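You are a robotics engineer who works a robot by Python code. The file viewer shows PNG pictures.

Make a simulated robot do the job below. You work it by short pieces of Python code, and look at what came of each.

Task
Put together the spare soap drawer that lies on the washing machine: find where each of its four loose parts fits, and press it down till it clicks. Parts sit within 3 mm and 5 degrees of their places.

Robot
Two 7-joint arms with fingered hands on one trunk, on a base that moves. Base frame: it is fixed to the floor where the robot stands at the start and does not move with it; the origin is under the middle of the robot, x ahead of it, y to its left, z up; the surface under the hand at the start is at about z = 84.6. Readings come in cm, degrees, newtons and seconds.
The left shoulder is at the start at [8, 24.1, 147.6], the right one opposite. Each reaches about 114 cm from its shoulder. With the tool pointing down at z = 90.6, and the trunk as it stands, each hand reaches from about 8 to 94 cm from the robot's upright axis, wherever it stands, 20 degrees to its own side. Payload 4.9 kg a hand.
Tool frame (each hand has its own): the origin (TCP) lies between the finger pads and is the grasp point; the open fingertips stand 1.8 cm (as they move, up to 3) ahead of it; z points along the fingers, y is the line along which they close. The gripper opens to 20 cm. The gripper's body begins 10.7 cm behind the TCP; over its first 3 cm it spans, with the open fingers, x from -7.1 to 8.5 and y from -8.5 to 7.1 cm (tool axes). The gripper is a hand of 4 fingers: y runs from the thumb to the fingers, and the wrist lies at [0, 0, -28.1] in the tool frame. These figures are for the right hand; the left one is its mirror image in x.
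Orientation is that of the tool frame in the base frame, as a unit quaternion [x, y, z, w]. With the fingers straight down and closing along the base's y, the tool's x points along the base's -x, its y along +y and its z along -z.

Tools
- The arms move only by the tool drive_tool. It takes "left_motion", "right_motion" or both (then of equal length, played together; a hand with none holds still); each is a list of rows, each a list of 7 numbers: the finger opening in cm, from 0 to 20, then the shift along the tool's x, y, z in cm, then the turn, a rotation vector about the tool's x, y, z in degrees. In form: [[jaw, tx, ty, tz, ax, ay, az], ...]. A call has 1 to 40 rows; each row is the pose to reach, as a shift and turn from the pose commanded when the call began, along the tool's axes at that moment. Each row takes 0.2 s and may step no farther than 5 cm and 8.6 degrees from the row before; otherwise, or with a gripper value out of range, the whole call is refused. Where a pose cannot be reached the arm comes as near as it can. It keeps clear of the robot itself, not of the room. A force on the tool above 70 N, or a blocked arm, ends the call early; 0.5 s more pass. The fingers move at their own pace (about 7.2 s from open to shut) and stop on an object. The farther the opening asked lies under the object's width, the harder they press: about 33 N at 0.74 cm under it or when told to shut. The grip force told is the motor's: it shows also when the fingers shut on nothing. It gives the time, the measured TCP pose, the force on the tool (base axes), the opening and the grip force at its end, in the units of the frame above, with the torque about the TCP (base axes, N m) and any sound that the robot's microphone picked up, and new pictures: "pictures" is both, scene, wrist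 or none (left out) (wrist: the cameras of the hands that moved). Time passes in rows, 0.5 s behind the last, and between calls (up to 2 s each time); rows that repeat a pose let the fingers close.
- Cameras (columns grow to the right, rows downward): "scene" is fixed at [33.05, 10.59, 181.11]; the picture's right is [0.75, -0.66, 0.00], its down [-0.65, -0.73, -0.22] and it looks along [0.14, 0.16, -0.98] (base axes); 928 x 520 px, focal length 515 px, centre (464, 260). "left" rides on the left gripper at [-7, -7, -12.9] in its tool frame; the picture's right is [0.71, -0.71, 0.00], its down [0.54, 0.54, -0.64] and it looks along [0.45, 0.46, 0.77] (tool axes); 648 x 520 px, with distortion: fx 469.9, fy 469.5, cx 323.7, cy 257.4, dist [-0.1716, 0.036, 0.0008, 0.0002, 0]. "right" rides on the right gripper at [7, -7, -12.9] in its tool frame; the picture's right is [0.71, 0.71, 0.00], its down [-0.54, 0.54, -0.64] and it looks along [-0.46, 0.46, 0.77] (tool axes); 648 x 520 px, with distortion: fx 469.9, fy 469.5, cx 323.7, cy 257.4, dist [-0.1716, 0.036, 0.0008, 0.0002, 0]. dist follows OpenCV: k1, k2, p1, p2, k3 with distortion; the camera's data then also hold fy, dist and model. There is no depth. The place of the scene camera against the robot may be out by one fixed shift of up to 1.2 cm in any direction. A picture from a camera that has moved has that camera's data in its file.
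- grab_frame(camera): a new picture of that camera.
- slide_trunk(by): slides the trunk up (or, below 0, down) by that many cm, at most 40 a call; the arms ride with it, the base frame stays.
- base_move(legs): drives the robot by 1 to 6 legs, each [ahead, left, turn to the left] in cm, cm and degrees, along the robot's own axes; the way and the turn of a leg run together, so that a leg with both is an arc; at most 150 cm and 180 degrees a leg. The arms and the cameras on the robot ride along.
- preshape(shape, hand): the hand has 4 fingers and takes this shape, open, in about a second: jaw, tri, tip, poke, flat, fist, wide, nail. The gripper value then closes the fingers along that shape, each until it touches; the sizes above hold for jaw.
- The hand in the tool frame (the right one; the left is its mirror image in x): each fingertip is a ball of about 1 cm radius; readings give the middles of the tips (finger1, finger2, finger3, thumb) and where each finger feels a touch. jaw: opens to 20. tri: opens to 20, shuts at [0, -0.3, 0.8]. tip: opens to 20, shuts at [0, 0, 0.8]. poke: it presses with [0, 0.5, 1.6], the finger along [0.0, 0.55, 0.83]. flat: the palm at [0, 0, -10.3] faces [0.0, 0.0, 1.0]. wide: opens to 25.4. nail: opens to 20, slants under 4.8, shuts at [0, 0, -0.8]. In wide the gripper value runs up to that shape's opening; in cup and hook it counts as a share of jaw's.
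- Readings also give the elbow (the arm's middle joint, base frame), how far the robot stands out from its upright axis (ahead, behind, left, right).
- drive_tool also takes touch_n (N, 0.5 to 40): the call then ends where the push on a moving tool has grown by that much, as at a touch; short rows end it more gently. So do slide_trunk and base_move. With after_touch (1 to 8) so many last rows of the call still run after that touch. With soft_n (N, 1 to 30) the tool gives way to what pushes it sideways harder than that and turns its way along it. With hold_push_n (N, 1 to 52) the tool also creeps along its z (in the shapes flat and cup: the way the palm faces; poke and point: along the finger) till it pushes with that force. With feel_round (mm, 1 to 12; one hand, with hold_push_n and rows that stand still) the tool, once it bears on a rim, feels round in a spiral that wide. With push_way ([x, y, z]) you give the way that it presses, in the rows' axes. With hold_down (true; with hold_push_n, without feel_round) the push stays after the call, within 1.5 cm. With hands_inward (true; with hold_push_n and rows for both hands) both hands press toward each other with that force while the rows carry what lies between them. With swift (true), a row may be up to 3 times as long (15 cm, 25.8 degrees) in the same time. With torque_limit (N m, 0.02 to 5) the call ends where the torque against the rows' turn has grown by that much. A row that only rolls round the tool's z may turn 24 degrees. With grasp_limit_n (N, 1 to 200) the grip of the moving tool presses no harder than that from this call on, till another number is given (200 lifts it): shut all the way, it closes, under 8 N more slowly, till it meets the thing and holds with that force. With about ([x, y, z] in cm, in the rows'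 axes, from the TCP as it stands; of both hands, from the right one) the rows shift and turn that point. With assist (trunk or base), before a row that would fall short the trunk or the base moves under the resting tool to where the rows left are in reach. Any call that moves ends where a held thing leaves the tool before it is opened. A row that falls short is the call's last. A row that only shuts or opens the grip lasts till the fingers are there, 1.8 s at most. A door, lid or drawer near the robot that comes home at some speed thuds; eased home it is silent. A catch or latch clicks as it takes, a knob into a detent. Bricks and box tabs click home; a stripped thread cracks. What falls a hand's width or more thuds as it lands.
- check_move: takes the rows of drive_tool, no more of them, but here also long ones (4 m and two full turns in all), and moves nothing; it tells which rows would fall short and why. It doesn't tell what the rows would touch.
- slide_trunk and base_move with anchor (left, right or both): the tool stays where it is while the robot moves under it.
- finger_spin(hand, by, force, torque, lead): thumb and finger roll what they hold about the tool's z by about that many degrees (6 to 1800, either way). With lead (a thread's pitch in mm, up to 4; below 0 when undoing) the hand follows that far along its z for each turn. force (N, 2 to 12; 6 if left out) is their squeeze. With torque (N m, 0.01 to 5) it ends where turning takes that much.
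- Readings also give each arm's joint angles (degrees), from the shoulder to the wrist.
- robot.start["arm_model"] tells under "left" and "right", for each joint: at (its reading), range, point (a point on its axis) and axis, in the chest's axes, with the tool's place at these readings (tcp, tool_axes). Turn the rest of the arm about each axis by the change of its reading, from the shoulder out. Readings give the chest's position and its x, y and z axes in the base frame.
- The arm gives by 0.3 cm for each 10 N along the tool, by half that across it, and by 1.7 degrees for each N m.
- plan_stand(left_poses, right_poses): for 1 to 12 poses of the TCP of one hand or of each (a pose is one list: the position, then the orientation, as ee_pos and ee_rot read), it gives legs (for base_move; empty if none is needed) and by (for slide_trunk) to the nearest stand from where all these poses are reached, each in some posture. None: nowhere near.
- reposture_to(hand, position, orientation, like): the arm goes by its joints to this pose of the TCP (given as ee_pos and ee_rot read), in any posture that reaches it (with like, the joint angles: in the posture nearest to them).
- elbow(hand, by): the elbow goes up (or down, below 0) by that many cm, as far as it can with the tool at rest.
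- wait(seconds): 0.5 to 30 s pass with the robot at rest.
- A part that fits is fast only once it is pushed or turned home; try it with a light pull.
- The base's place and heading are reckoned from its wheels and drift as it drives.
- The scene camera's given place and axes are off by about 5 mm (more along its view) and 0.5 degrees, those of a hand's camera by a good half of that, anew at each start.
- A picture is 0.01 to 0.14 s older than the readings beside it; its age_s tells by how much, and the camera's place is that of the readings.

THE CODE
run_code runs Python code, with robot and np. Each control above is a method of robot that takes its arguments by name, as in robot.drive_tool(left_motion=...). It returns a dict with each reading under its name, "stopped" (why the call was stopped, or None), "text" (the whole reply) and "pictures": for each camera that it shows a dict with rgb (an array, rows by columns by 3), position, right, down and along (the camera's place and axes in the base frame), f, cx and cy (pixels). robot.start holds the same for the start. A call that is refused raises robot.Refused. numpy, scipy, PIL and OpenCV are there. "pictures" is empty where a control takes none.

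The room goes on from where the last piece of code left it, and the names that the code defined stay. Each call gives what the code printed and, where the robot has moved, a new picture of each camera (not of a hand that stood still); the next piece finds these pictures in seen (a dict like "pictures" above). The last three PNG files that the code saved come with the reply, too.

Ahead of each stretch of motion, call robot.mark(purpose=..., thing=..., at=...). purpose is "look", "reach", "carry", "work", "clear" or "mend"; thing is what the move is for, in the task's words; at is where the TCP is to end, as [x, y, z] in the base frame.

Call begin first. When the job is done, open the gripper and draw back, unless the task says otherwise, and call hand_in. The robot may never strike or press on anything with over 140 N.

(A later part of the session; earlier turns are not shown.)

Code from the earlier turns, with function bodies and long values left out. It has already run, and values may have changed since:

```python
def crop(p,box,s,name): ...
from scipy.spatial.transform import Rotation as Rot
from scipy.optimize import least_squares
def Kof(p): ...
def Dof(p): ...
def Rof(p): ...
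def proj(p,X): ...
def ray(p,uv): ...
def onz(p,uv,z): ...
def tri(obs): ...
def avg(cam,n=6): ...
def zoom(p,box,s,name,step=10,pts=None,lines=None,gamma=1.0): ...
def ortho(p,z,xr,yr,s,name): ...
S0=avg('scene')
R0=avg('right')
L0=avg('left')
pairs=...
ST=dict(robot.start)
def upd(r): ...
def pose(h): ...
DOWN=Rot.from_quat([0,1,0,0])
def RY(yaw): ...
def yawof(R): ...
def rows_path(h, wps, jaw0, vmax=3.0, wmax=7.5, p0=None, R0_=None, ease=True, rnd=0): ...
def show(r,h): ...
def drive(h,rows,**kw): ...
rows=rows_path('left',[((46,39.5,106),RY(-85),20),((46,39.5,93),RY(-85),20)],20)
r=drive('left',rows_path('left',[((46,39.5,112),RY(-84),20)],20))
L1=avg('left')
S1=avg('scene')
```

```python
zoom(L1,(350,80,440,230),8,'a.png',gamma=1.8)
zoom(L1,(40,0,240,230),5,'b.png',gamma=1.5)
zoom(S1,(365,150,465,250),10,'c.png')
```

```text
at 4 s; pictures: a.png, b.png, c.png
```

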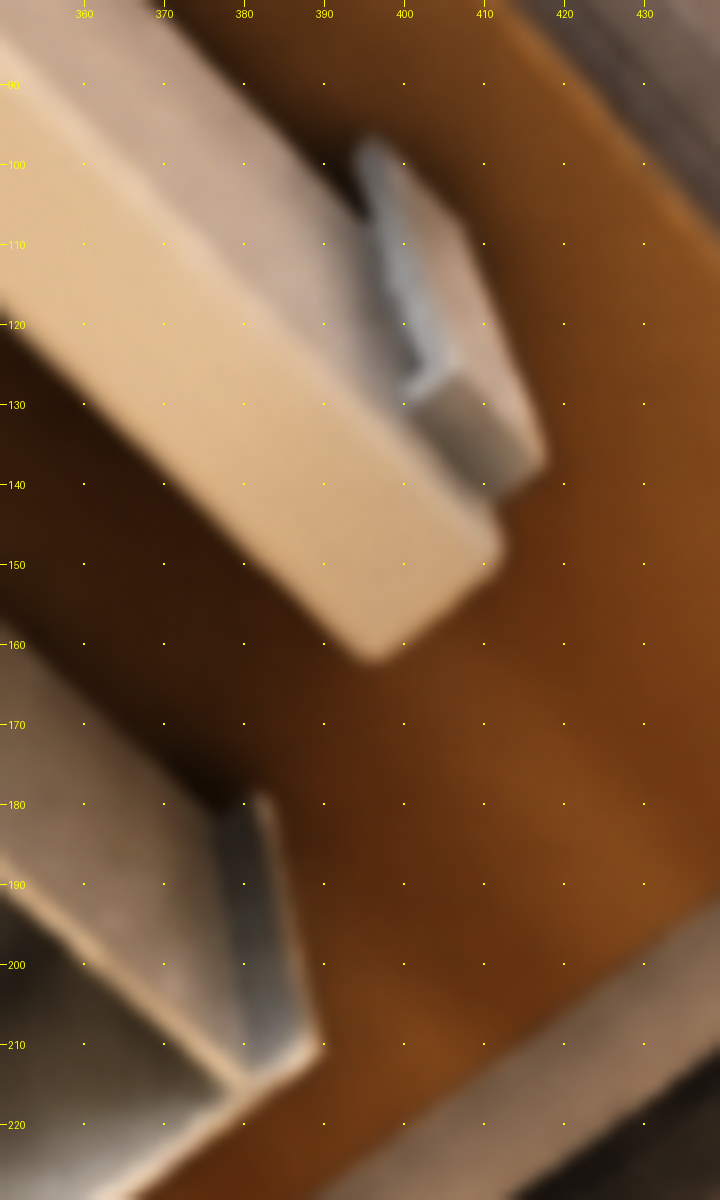

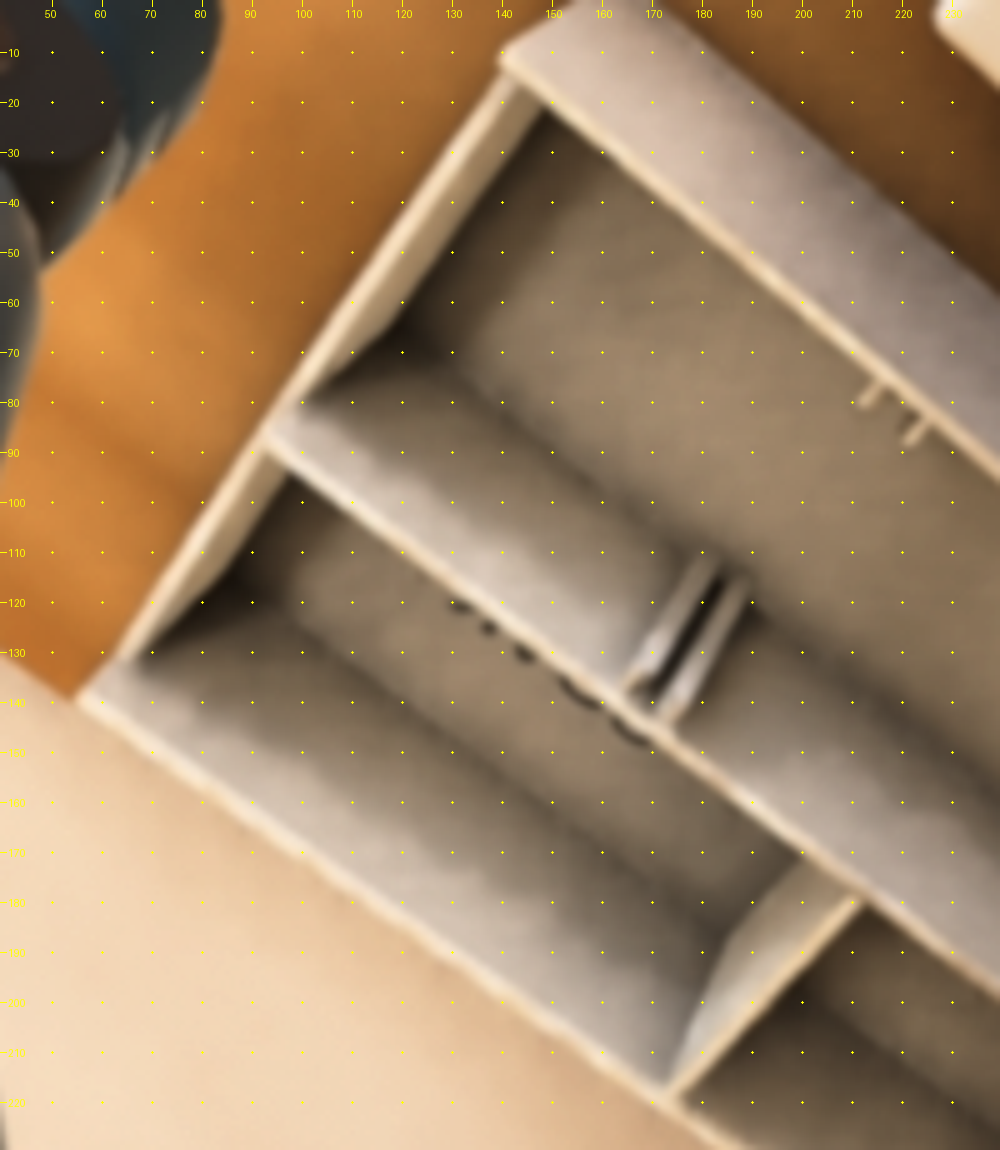

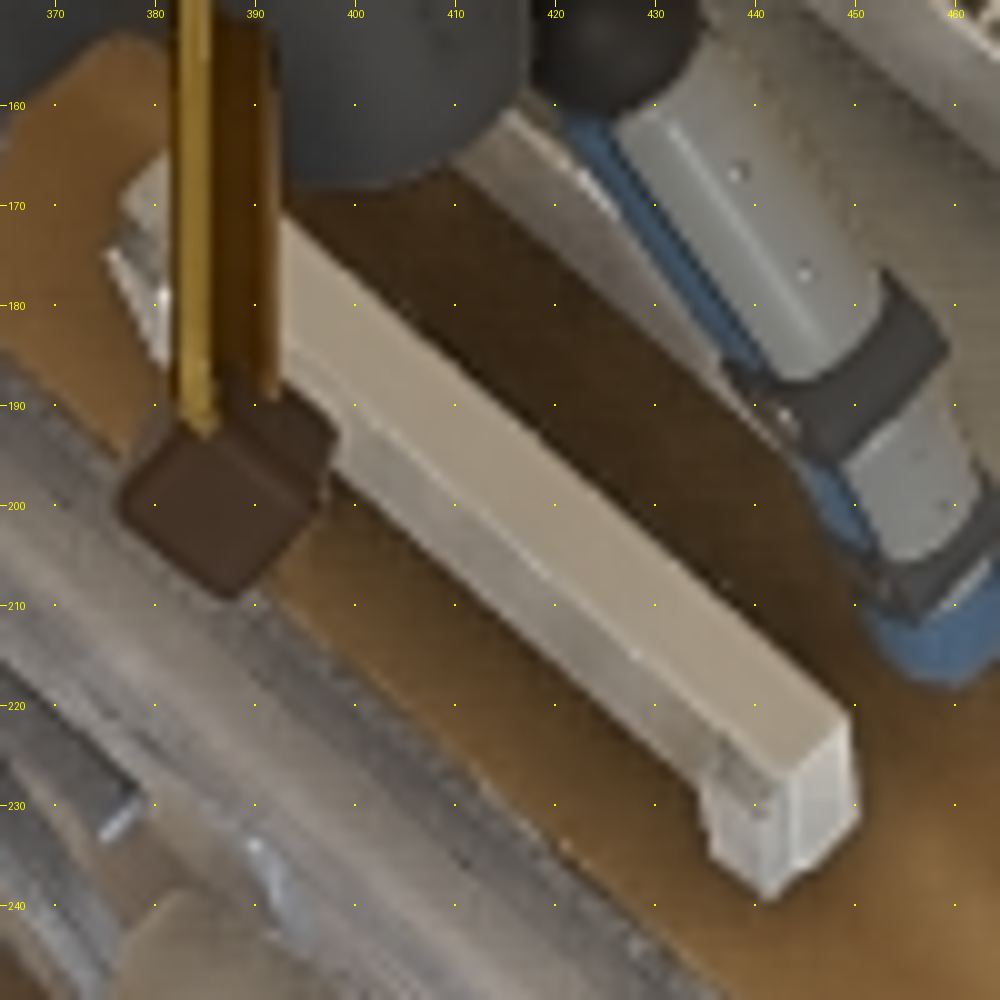

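```python
zoom(L1,(225,185,345,305),8,'a.png',gamma=1.8)
zoom(L0,(145,40,285,170),8,'b.png',gamma=1.5)
zoom(S0,(368,155,408,195),20,'c.png',step=5)
```

```text
at 4 s; pictures: a.png, b.png, c.png
```

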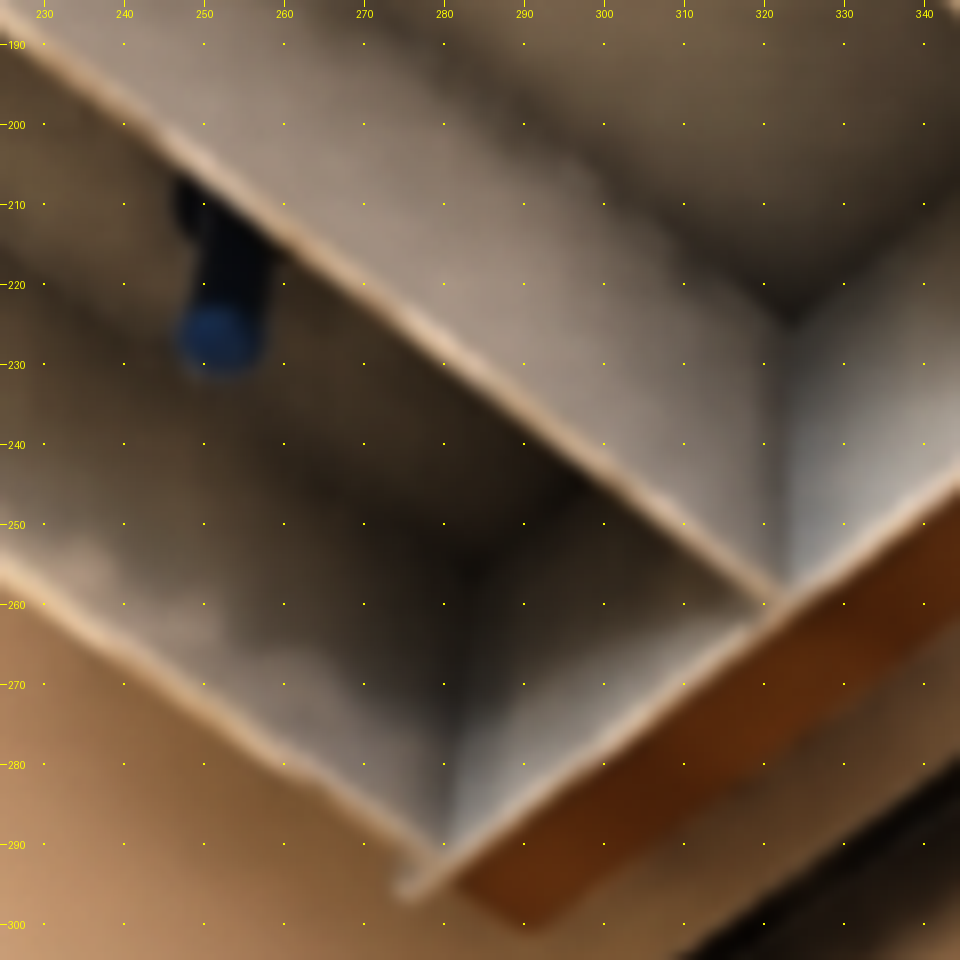

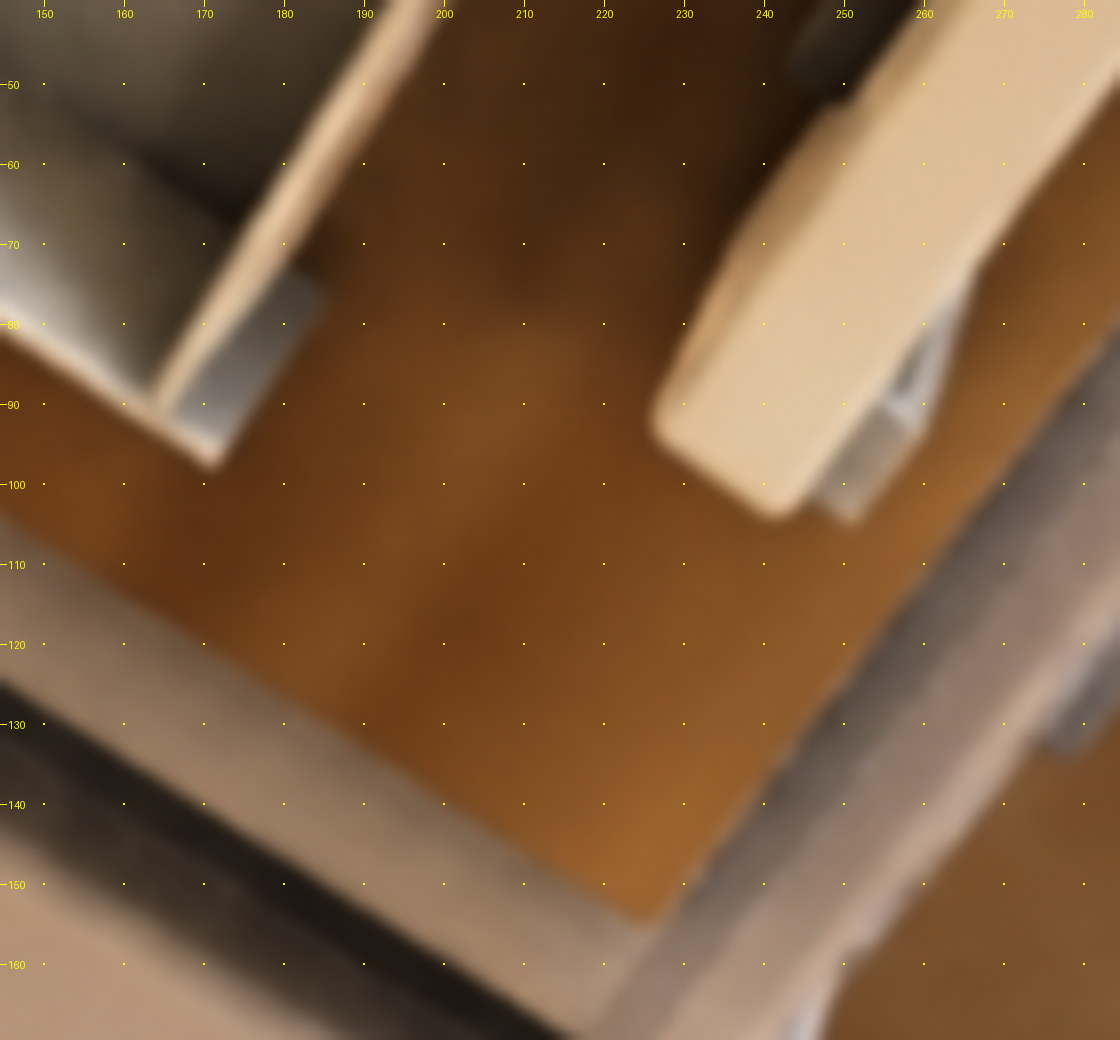

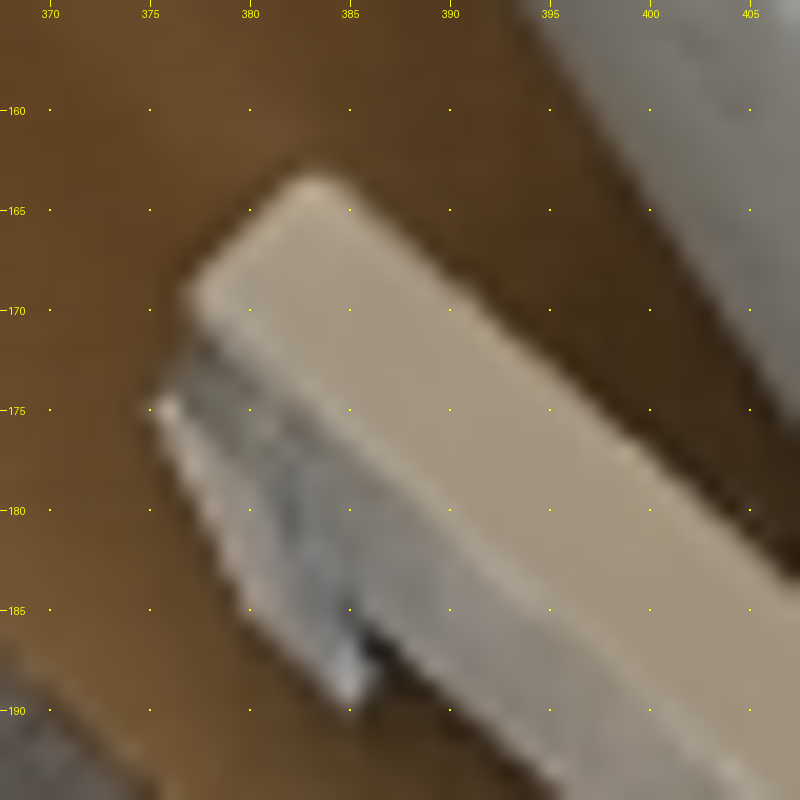

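```python
for p,n in((S0,'scene'),(S1,'scene'),(L0,'left'),(L1,'left'),(R0,'right')): p['cam']=n
PR={}  # name:(value,sigma)
for c,(a,b) in dict(scene=(.9,.5),left=(.3,.3),right=(.3,.3)).items():
    for i in range(3): PR[f'{c}_t{i}']=(0,a); PR[f'{c}_r{i}']=(0,b)
PR.update(dx=(56.5,5),dy=(52,5),dth=(6,10),zb=(88,5),H=(5,2),hw=(6.3,2),um=(.7,2),wing=(7,2),Ld=(23,3),vc=(-11.5,3),vs=(-16,3),sg=(.35,.3),up=(3.5,2),vp=(-5.5,3),zp=(3.5,2),wt=(.12,.03),
 px=(46,5),py=(39.5,5),pth=(6,10),hl=(8,2),ht=(.8,.5),Hp=(7,2),co=(7.8,2),ci=(6.6,2),cd=(.7,.5),ch=(5.5,2))
def cam(p,m):
    c=p['cam']; q=dict(p); Rm=Rof(p)
    U,_,Vt=np.linalg.svd(Rm); Rm=U@Vt
    q['position']=p['position']+np.array([m[f'{c}_t{i}'] for i in range(3)])@Rm
    Rn=Rot.from_rotvec([m[f'{c}_r{i}'] for i in range(3)],degrees=True).as_matrix()@Rm
    q['right'],q['down'],q['along']=Rn; return q
def fr(x,y,th,z0,u,v,z):
    c,s=np.cos(np.radians(th)),np.sin(np.radians(th)); return np.array([x+c*u-s*v,y+s*u+c*v,z0+z])
class E(dict):
    def __init__(s,m):
        super().__init__(m)
        s['np']=np
        s['D']=lambda u,v,z: fr(m['dx'],m['dy'],m['dth'],m['zb'],u,v,z)
        s['Pn']=lambda u,v,z: fr(m['px'],m['py'],m['pth'],m['zb'],u,v,z)
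        s['F']=lambda n: np.array([m[n+'_x'],m[n+'_y'],m[n+'_z']])
        s['B']=lambda n,h=0: np.array([m[n+'_x'],m[n+'_y'],m['zb']+h])
        s['O']=lambda n,u,v,z: fr(m[n+'_x'],m[n+'_y'],m[n+'_th'],m['zb'],u,v,z)
def free(n,X,z=True,th=None):
    PR[n+'_x']=(X[0],10);PR[n+'_y']=(X[1],10)
    if z: PR[n+'_z']=(X[2],10)
    if th is not None: PR[n+'_th']=(th,20)
OBS=[]
def ob(expr,*vs,s=.6):
    for p,uv in zip(vs[::2],vs[1::2]): OBS.append((expr,compile(expr,'e','eval'),p,np.array(uv,float),s))
def solve(verbose=True,keys=None,thr=1.2):
    global M
    ks=list(PR); x0=np.array([PR[k][0] for k in ks],float); sg=np.array([PR[k][1] for k in ks],float)
    def res(x,pr=False):
        m=dict(zip(ks,x)); e=E(m); cs={}; out=[]
        for ex,co,p,uv,s in OBS:
            if id(p) not in cs: cs[id(p)]=cam(p,m)
            e['p']=p
            d=proj(cs[id(p)],eval(co,globals(),e))[0]-uv; out.append(d/s)
            if pr and np.abs(d).max()>thr: print('  res',ex,p['cam'],uv,d)
        return np.r_[np.concatenate(out),(x-x0)/sg]
    r=least_squares(res,x0,loss='soft_l1',f_scale=2); sd=np.sqrt(np.diag(np.linalg.inv(r.jac.T@r.jac)))
    M=dict(zip(ks,r.x))
    if verbose:
        res(r.x,True); print('cost',r.cost,len(OBS)*2); print('; '.join(f'{k}={v:.2f}±{s:.2f}' for k,v,s in zip(ks,r.x,sd) if keys is None or any(k.startswith(q) for q in keys)))
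    return M
free('bFR',(72,5),0);free('bNL',(41,56),0);free('bFL',(66,58),0);free('cap',(65,15),0);PR['caph']=(3.8,2)
free('grid',(51,15),0,6);PR.update(gl=(5.9,1),gw=(2.9,1),gz=(2,2),gtz=(3.5,2))
free('div',(53.5,5.6),0,5);PR.update(dtz=(7,2))
ob("B('bFR')",S0,(643.5,249),R0,(331,151),s=1)
ob("B('bNL')",L0,(225.3,156),L1,(480,161.5),S0,(342,164),s=1)
ob("B('bFL')",L1,(290.3,301.5),s=1)
ob("B('cap',caph)",S0,(584,229.7),R0,(461,189.3))
ob("B('cap')",S0,(578.8,235.2),R0,(452.5,170),s=1)
ob("O('grid',gw,-gl,gz)",S0,(556.7,293.5),R0,(524.3,64))
ob("O('grid',gw,gl,gz)",S0,(506.7,249.5),R0,(598,146.5))
ob("O('grid',-gw,-gl,gz)",S0,(535.5,317.3),R0,(579,13.5))
ob("O('grid',-gw,gl,gz)",S0,(485.3,272.8))
ob("O('grid',0,0,gtz)",S0,(522,281.8),R0,(597.5,91),s=1)
ob("O('div',0,0,dtz)",S0,(576.3,311),R0,(526,34),s=1)
ob("D(um,0,H)",S0,(413.5,111.5),L0,(94,45),L1,(321.8,260.5))
ob("D(-hw,0,H)",L0,(163.3,91.8),L1,(380,215.7))
ob("D(-wing,0,H)",L0,(171.8,97.2),L1,(389.7,210))
ob("D(-wing,-wt,0)",L0,(185.3,76),L1,(382,178.3),s=1)
ob("D(hw,0,H)",L1,(280,293))
ob("D(wing,0,H)",L1,(274.5,296.5))
ob("D(hw,vc,H)",L1,(173.5,220.3),S0,(483,131.5),R0,(592,326))
ob("D(um,vc,H)",L1,(212.5,178),S0,(462.3,152.3))
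ob("D(hw,-Ld,H)",L1,(55,139.3),S0,(530,170),R0,(540.3,282.3))
ob("D(um,-Ld,H)",L1,(92.5,87.3),S0,(507.8,191.7),R0,(587,251),s=1)
ob("D(-hw,-Ld,H)",L1,(140,11.3),S0,(482.8,219),s=1)
ob("D(-hw-wt,-Ld,0)",S0,(482,228),R0,(619,177))
ob("D(hw+wt,-Ld,0)",S0,(527,180),R0,(524,251))
ob("D(um-wt,-wt,.25)",L1,(323.5,225),S0,(414.7,125),s=1)
ob("D(-hw,vs-sg,H)",L1,(216.5,75.3))
ob("D(-hw,vs+sg,H)",L1,(225.7,83))
ob("D(um,vs-sg,H)",L1,(163.3,140))
ob("D(um,vs+sg,H)",L1,(171.7,146))
ob("D(up,vp,zp)",L1,(252,227),S0,(447.8,125.7))
ob("Pn(ht,hl,Hp)",S0,(383.2,162.8),L0,(225.8,94.3),L1,(395.8,163.5))
ob("Pn(-ht,hl,Hp)",S0,(376.6,169.2),L0,(242.3,105.3),L1,(413.5,150))
ob("Pn(ht,-hl,Hp)",S1,(449.8,221),L1,(225.3,3.5))
ob("Pn(-ht,-hl,Hp)",S1,(443.3,227.7))
ob("Pn(ht,-hl,0)",S1,(450.7,231.6),s=1)
ob("Pn(-ht-cd,co,ch)",L0,(251,105.2),L1,(418.2,137.2),S0,(375,175))
ob("Pn(-ht-cd,ci,ch)",L0,(260,93.8),L1,(406.8,126.3))
ob("Pn(-ht-cd,ci,0)",L1,(396.3,96),S0,(385,190.3))
ob("Pn(-ht-cd,co,0)",L1,(407.5,107.3),S0,(379.7,185.3))
ob("Pn(-ht-cd,-co,0)",S1,(441.4,239.6))
ob("Pn(-ht-cd,-ci,0)",S1,(435.6,234.6))
M=solve()
```

```text
res D(-wing,0,H) left [389.7 210. ] [-1.22  0.09]
  res D(-wing,-wt,0) left [185.3  76. ] [ 1.83 -0.51]
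  res D(-wing,-wt,0) left [382.  178.3] [-0.7 -1.9]
  res D(um,-Ld,H) left [92.5 87.3] [-2.61 -1.86]
  res D(um,-Ld,H) right [587. 251.] [-0.9  -1.35]
cost 37.2721606075857 156
scene_t0=-0.54±0.50; scene_r0=-0.04±0.29; scene_t1=0.24±0.49; scene_r1=0.06±0.29; scene_t2=0.15±0.42; scene_r2=-0.03±0.21; left_t0=0.04±0.13; left_r0=0.26±0.18; left_t1=0.03±0.19; left_r1=0.07±0.19; left_t2=-0.03±0.19; left_r2=0.04±0.20; right_t0=-0.13±0.27; right_r0=0.21±0.23; right_t1=0.19±0.24; right_r1=0.42±0.25; right_t2=0.19±0.24; right_r2=0.04±0.21; dx=56.57±0.11; dy=53.07±0.11; dth=6.24±0.23; zb=87.38±0.39; H=5.37±0.08; hw=6.38±0.05; um=0.54±0.03; wing=7.26±0.06; Ld=23.81±0.16; vc=-12.35±0.09; vs=-16.83±0.12; sg=0.40±0.02; up=3.48±0.29; vp=-6.16±0.19; zp=3.34±0.48; wt=0.11±0.02; px=46.22±0.05; py=40.18±0.04; pth=6.25±0.26; hl=8.15±0.07; ht=0.83±0.02; Hp=6.52±0.14; co=8.00±0.07; ci=6.64±0.06; cd=0.74±0.04; ch=5.76±0.11; bFR_x=72.62±0.25; bFR_y=5.57±0.24; bNL_x=41.21±0.10; bNL_y=56.48±0.14; bFL_x=66.83±0.23; bFL_y=59.22±0.22; cap_x=65.48±0.18; cap_y=15.50±0.18; caph=3.62±0.16; grid_x=50.82±0.11; grid_y=16.08±0.16; grid_th=6.20±0.33; gl=5.97±0.05; gw=2.95±0.04; gz=1.56±0.16; gtz=3.03±0.21; div_x=53.59±0.15; div_y=6.06±0.24; div_th=5.00±20.00; dtz=6.53±0.35
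at 4 s; pictures: none, as the robot has not moved
```

```python
r=upd(robot.preshape(shape='tip',hand='left')); show(r,'left'); print(r['left_fingertips'])
c1=cam(L1,M);c0=cam(L0,M);cs=cam(S0,M)
for z in (84.6,86.5):
    print('bottom',[onz(c1,uv,z) for uv in((330,353),(450,303),(590,260))])
for z in (100,105,110):
    print('rim',[onz(c1,uv,z) for uv in((335,500),(450,462),(572,435))])
rows=rows_path('left',[((46.2,40.2,101),RY(-173.75),19),((46.2,40.2,93.5),RY(-173.75),19),((46.2,40.2,101),RY(-173.75),19),((56.5,54,101),RY(-83.75),19),((56.5,54,93.5),RY(-83.75),19)],20,vmax=5,wmax=20)
print(len(rows),robot.check_move(left_motion=rows)['text'])
```

```text
t 4.8 stopped None | pos [ 45.87  39.31 112.16] ypr [-84.    -0.08   0.09] F [0.4, 0.1, 0.4] T [0.04, -0.02, -0.02] w 19.99 gf 0.0
[[-14.31, 0.01, -1.14], [-0.05, 10.99, 0.85], [14.33, 0.01, -1.08], [-0.05, -10.92, 0.7]]
bottom [array([71.37, 72.31, 84.6 ]), array([53.6 , 74.08, 84.6 ]), array([36.48, 78.82, 84.6 ])]
bottom [array([69.88, 70.4 , 86.5 ]), array([52.94, 72.09, 86.5 ]), array([36.62, 76.6 , 86.5 ])]
rim [array([ 79.01,  82.79, 100.  ]), array([ 61.44,  82.7 , 100.  ]), array([ 47.57,  87.31, 100.  ])]
rim [array([ 71.14,  72.55, 105.  ]), array([ 57.08,  72.48, 105.  ]), array([ 45.98,  76.17, 105.  ])]
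rim [array([ 63.27,  62.32, 110.  ]), array([ 52.72,  62.26, 110.  ]), array([ 44.39,  65.03, 110.  ])]
16 every row is in reach
left fingertips at the last pose, as now bent (base frame): [[58.0, 39.8, 94.6], [67.4, 55.3, 92.7], [54.9, 68.3, 94.6], [45.5, 52.9, 92.7]]
at 5 s; pictures: scene
```

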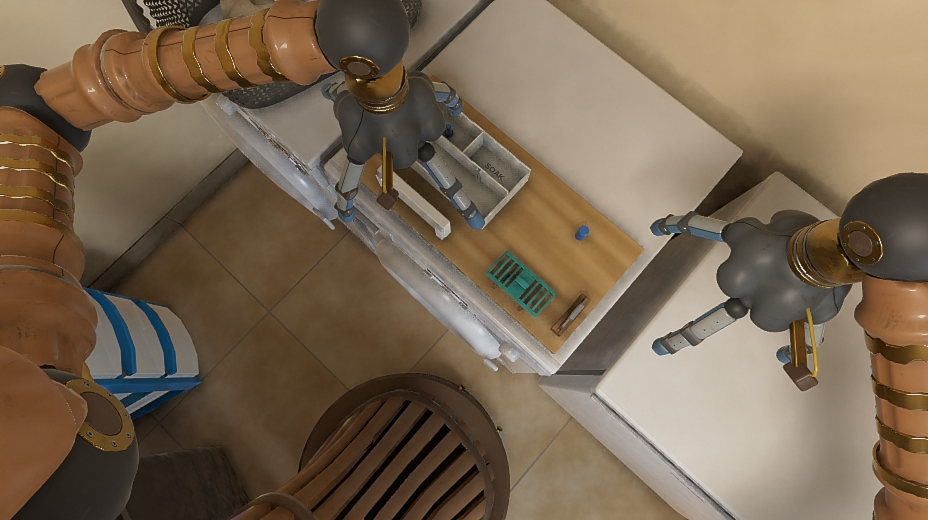

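```python
L1b=avg('left');L1b['cam']='left'
zoom(L0,(0,140,240,460),3.5,'a.png',step=20,gamma=.7)
zoom(L1b,(280,240,648,520),3,'b.png',step=20,gamma=.7)
zoom(S1,(110,0,440,130),3.5,'c.png',step=20,gamma=.7)
```

```text
at 5 s; pictures: a.png, b.png, c.png
```

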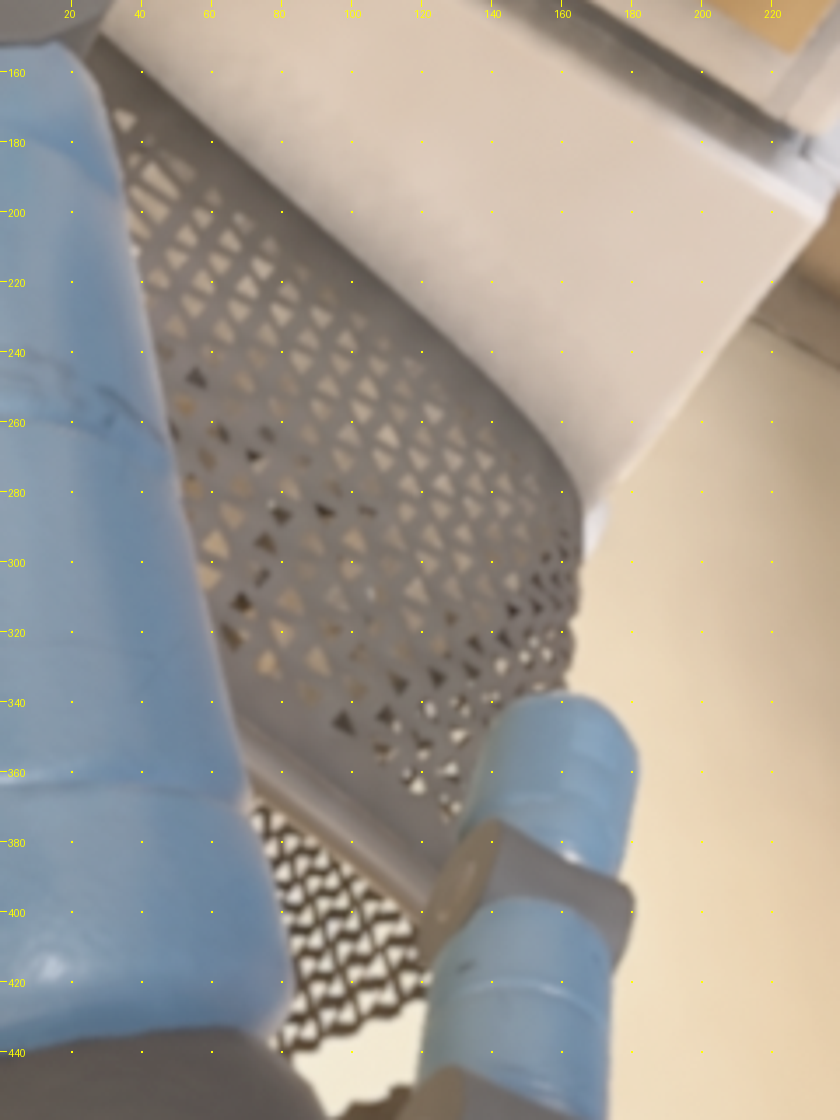

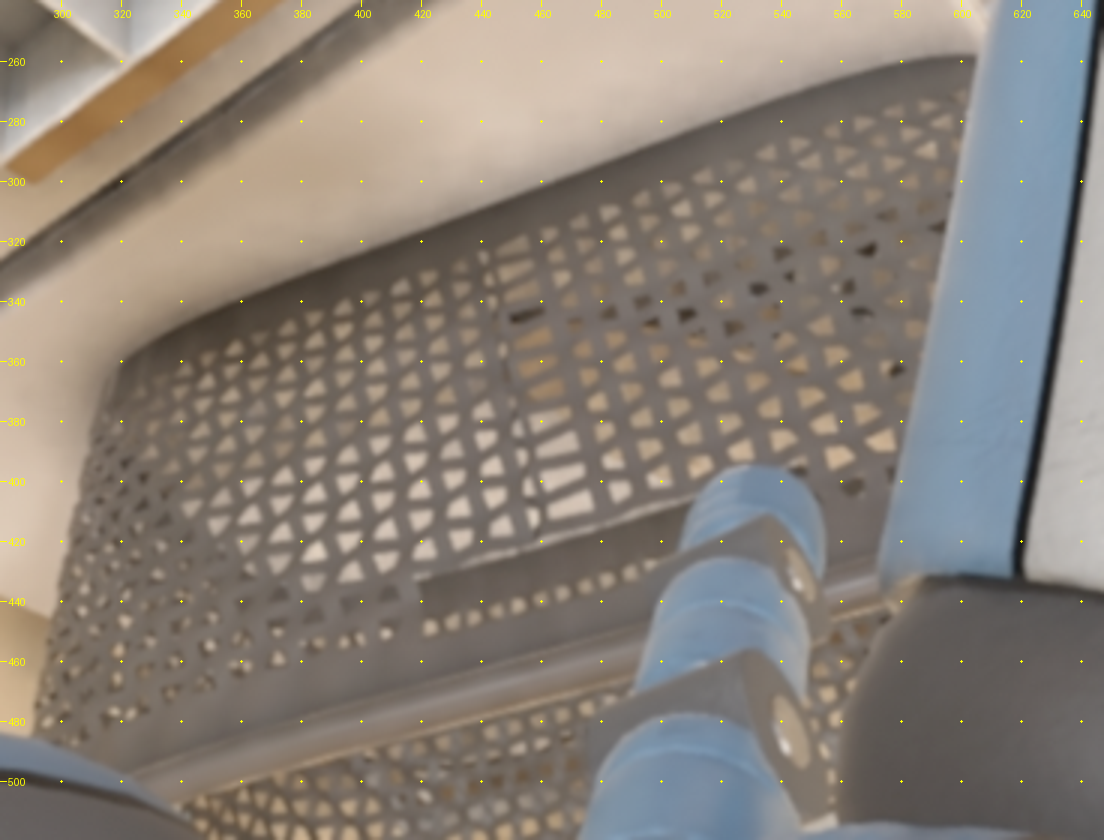

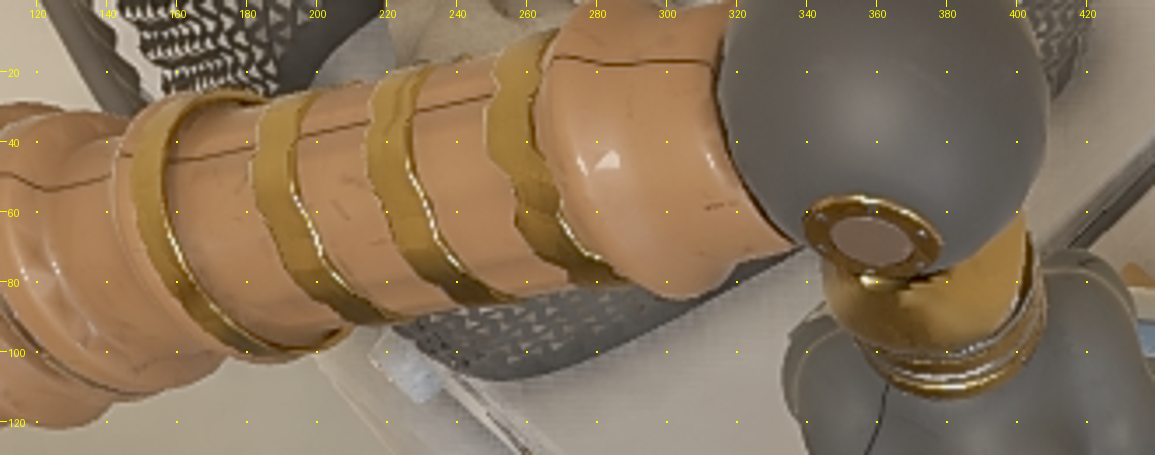

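```python
for z in (82,84.6,86.5,88):
    print('bottom',z,[onz(c1,uv,z)[:2] for uv in((450,301),(500,284),(550,267))],[onz(c0,uv,z)[:2] for uv in((40,160),(80,193),(120,228))],[onz(cs,uv,z)[:2] for uv in((325,79),(290,97))])
for z in (100,103,106,109):
    print('rim',z,[onz(c1,uv,z)[:2] for uv in((400,488),(480,467),(565,443))],[onz(c0,uv,z)[:2] for uv in((73,367),(118,401))])
print(tri([(c0,(44,191)),(c1,(452,329))]),tri([(c0,(76,329)),(c1,(559,392))]),tri([(c0,(91,328)),(c1,(573,387))]))
```

```text
bottom 82 [array([54.31, 76.48]), array([47.62, 77.96]), array([41.09, 79.48])] [array([57.26, 76.23]), array([50.85, 77.02]), array([43.92, 78.25])] [array([50.94, 76.45]), array([42.79, 78.04])]
bottom 84.6 [array([53.42, 73.76]), array([47.13, 75.16]), array([41.  , 76.58])] [array([56.91, 73.96]), array([50.83, 74.71]), array([44.26, 75.87])] [array([50.46, 74.73]), array([42.52, 76.27])]
bottom 86.5 [array([52.77, 71.78]), array([46.78, 73.11]), array([40.93, 74.47])] [array([56.65, 72.29]), array([50.81, 73.01]), array([44.5 , 74.13])] [array([50.1 , 73.47]), array([42.32, 74.98])]
bottom 88 [array([52.26, 70.21]), array([46.5 , 71.49]), array([40.88, 72.79])] [array([56.44, 70.98]), array([50.8 , 71.67]), array([44.7 , 72.75])] [array([49.82, 72.47]), array([42.16, 73.96])]
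rim 100 [array([70.07, 85.14]), array([59.33, 86.75]), array([48.87, 88.69])] [array([40.39, 84.91]), array([32.92, 87.35])]
rim 103 [array([66.42, 78.72]), array([56.97, 80.13]), array([47.76, 81.84])] [array([41.33, 79.98]), array([34.56, 82.19])]
rim 106 [array([62.77, 72.29]), array([54.6 , 73.52]), array([46.65, 74.99])] [array([42.28, 75.06]), array([36.21, 77.03])]
rim 109 [array([59.12, 65.87]), array([52.24, 66.9 ]), array([45.54, 68.15])] [array([43.22, 70.13]), array([37.86, 71.87])]
(array([54.24, 74.12, 88.49]), [array([-0. ,  0.2]), array([-0.2, -0.1])]) (array([ 44.55,  70.57, 104.23]), [array([ 1.1, -8.2]), array([6.9, 6.2])]) (array([ 43.37,  69.84, 104.3 ]), [array([ 0.2, -4. ]), array([3.6, 2.8])])
at 5 s; pictures: none, as the robot has not moved
```

```python
robot.mark(purpose="reach",thing="white front panel of the soap drawer",at=[46.2,40.2,93.6])
r=drive('left',rows_path('left',[((46.2,40.2,102),RY(-173.75),18.6)],20))
print(r['left_fingertips'],r['left_joint angles'],r['left_elbow'])
def snap(c,n=8):
    p=avg(c,n);p['cam']=c
    if c!='scene': p['tcp']=pose(c); p['tips']=ST[c+'_fingertips']
    else: p['tl']=pose('left');p['tr']=pose('right')
    return p
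L2=snap('left');S2=snap('scene')
def boxl(f,u0,u1,v0,v1,z0,z1):
    L=[]
    for z in(z0,z1):
        c=[f(u0,v0,z),f(u1,v0,z),f(u1,v1,z),f(u0,v1,z)]; L+=[(c[i],c[(i+1)%4]) for i in range(4)]
    return L+[(f(u,v,z0),f(u,v,z1)) for u in(u0,u1) for v in(v0,v1)]
def drawer_lines(m):
    D=E(m)['D'];hw,H,Ld,um,wing,vc,vs=[m[k] for k in'hw H Ld um wing vc vs'.split()]
    return [(D(-wing,0,H),D(wing,0,H)),(D(-hw,0,H),D(-hw,-Ld,H)),(D(hw,0,H),D(hw,-Ld,H)),(D(um,0,H),D(um,-Ld,H)),(D(um,vc,H),D(hw,vc,H)),(D(-hw,vs,H),D(um,vs,H)),(D(-wing,0,H),D(-wing,0,0)),(D(m['up'],m['vp'],0),D(m['up'],m['vp'],m['zp']))]
def panel_lines(m,f=None):
    f=f or E(m)['Pn'];ht,hl,Hp,co,ci,cd,ch=[m[k] for k in'ht hl Hp co ci cd ch'.split()]
    return boxl(f,-ht,ht,-hl,hl,0,Hp)+boxl(f,-ht-cd,-ht,ci,co,0,ch)+boxl(f,-ht-cd,-ht,-ci,-co,0,ch)
zoom(cam(L2,M),(0,0,648,400),1.8,'a.png',step=20,lines=drawer_lines(M)+panel_lines(M))
```

```text
t 8.0 stopped None | pos [ 46.18  40.13 101.98] ypr [-173.81    0.01    0.23] F [-0.2, -0.2, 0.1] T [0.0, -0.03, 0.0] w 18.71 gf 0.1
[[-14.54, -0.02, -1.26], [0.04, 10.23, 0.75], [14.63, 0.0, -1.25], [0.01, -10.35, 0.83]] [-88.8, -59.2, 79.2, 129.3, 59.0, -101.5, -45.9] [11.45, 61.77, 124.12]
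at 8 s; pictures: scene, left, a.png
```

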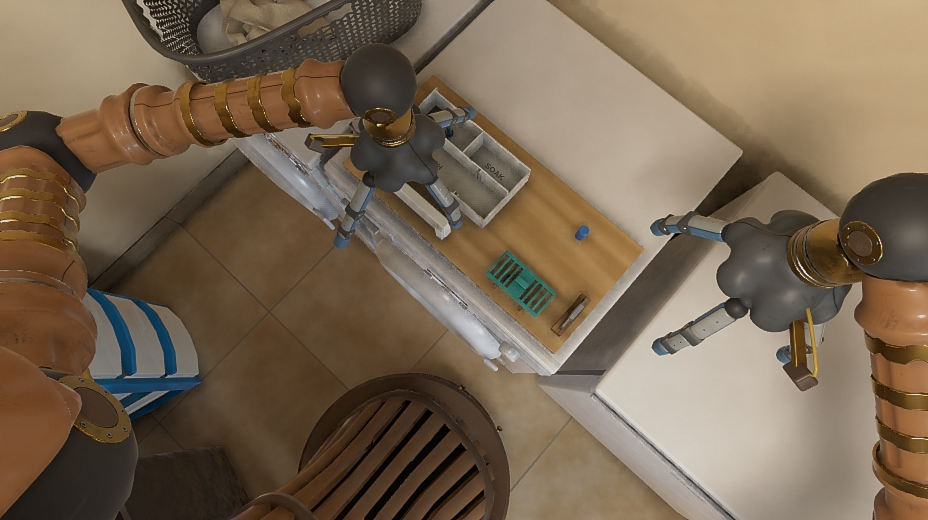

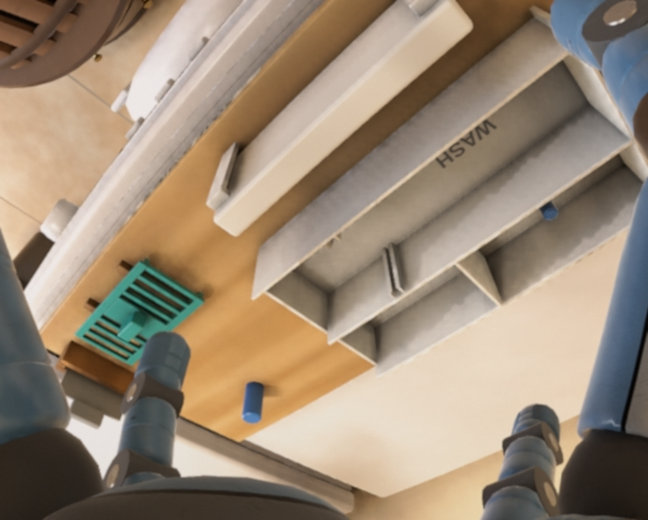

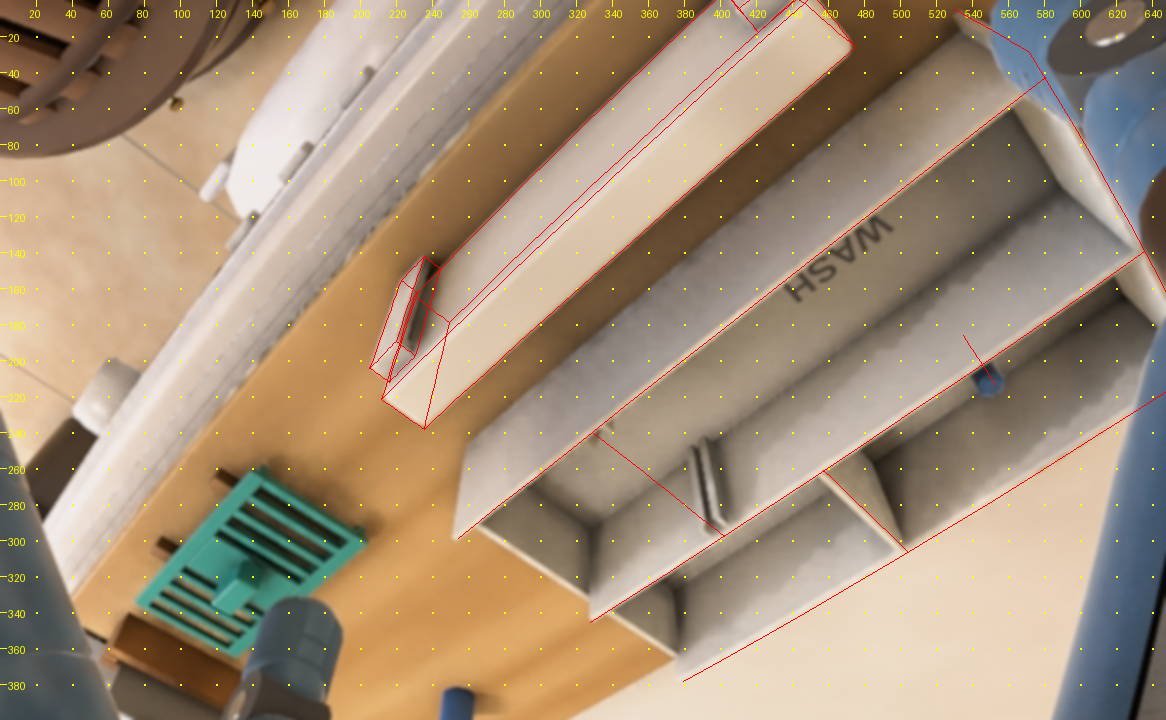

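```python
zoom(L2,(190,130,290,250),9,'a.png',gamma=1.5)
zoom(L2,(240,215,420,385),6,'b.png',gamma=1.5)
zoom(L2,(440,120,648,320),5,'c.png',gamma=1.5)
```

```text
at 8 s; pictures: a.png, b.png, c.png
```

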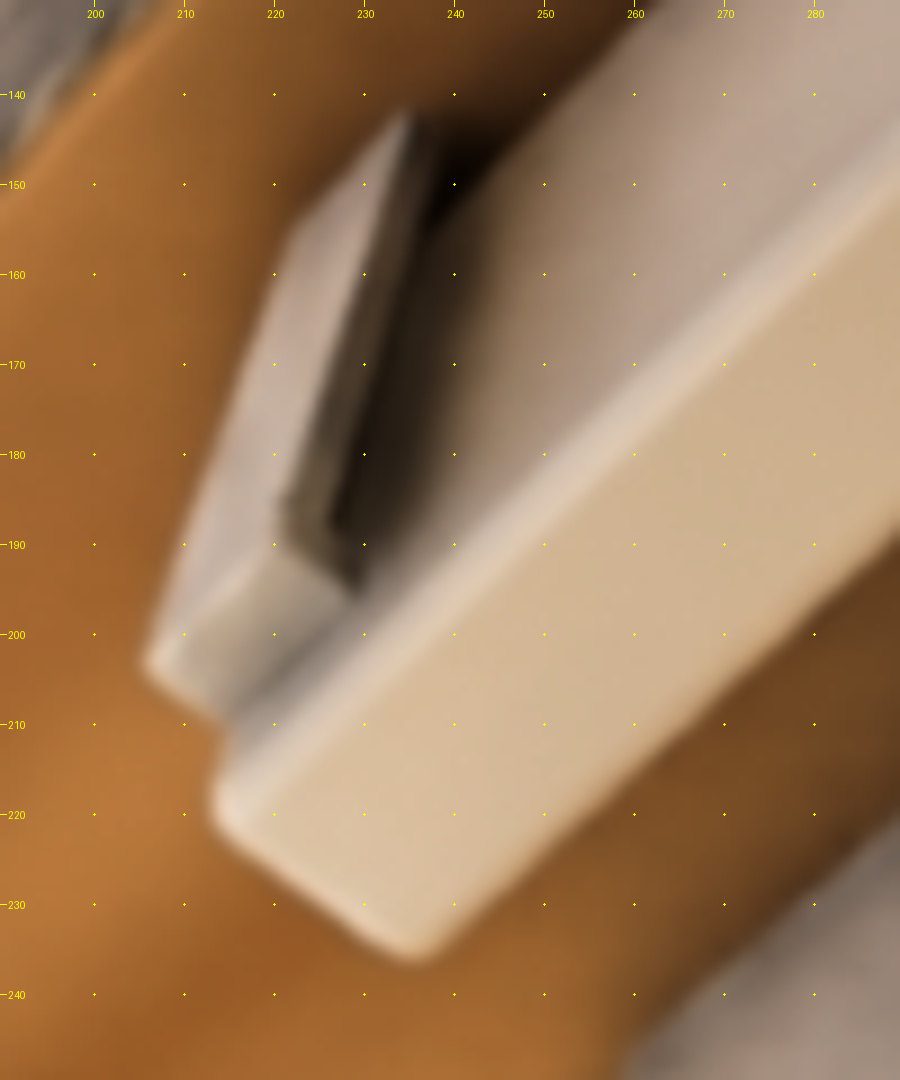

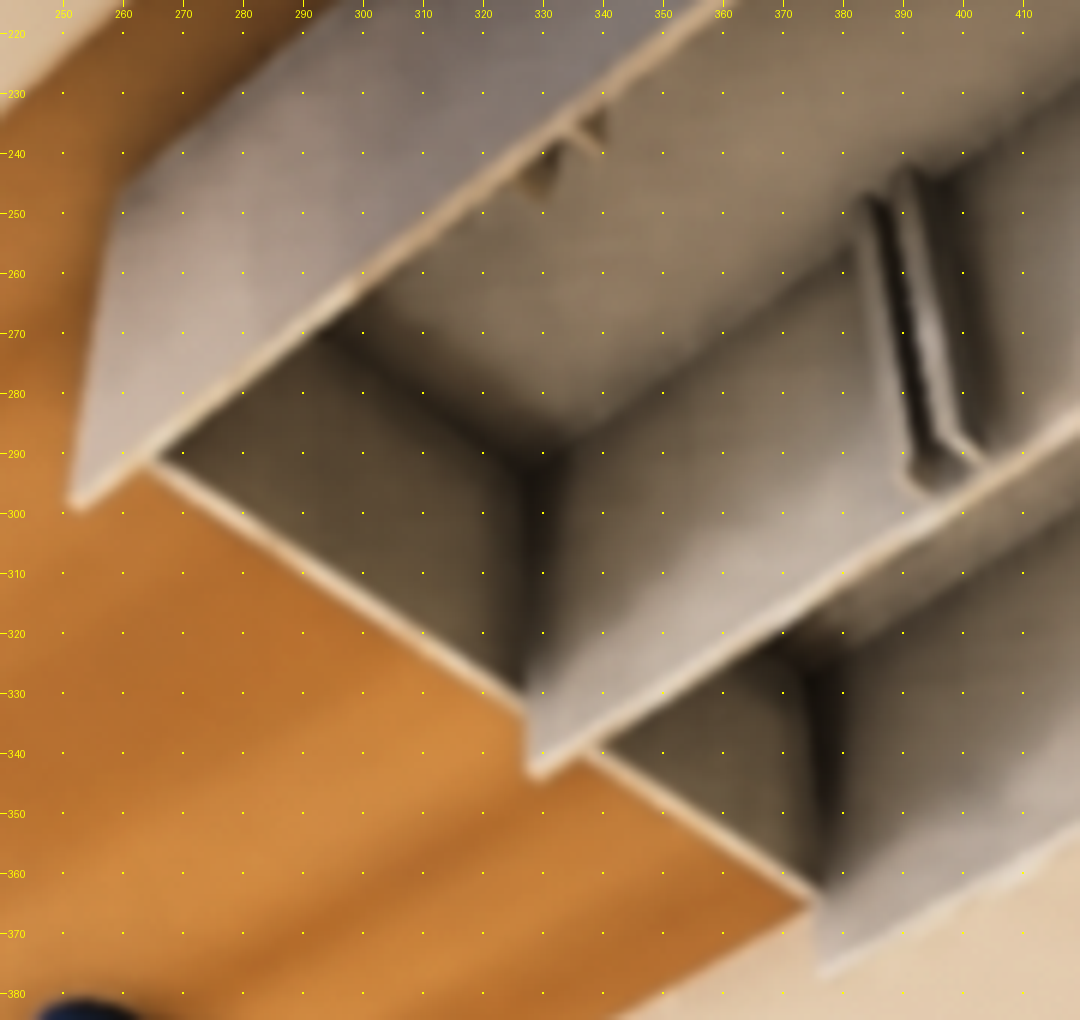

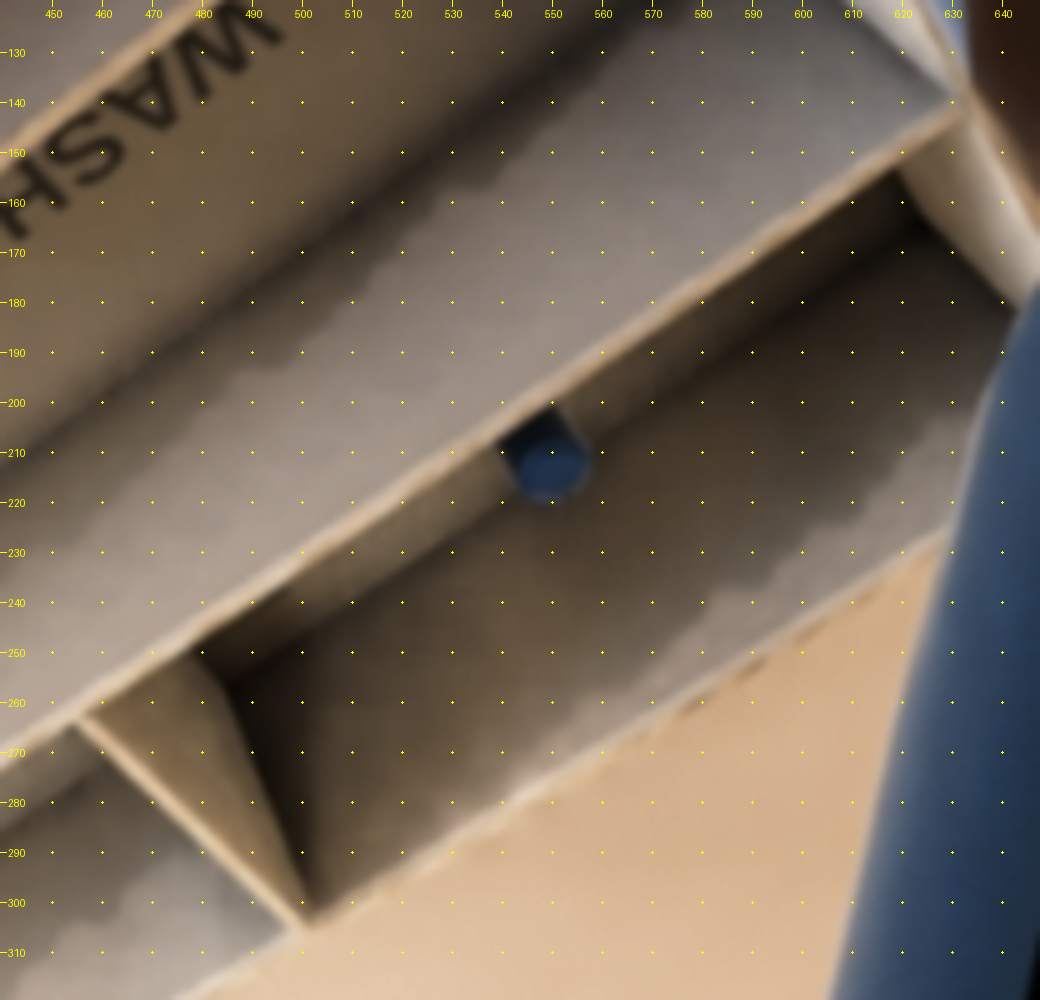

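```python
zoom(L2,(380,0,490,60),9,'a.png',gamma=1.5)
zoom(L2,(40,245,280,445),4.5,'b.png',gamma=1.0)
zoom(S2,(405,65,475,135),12,'c.png',gamma=1.0,step=5)
```

```text
at 8 s; pictures: a.png, b.png, c.png
```

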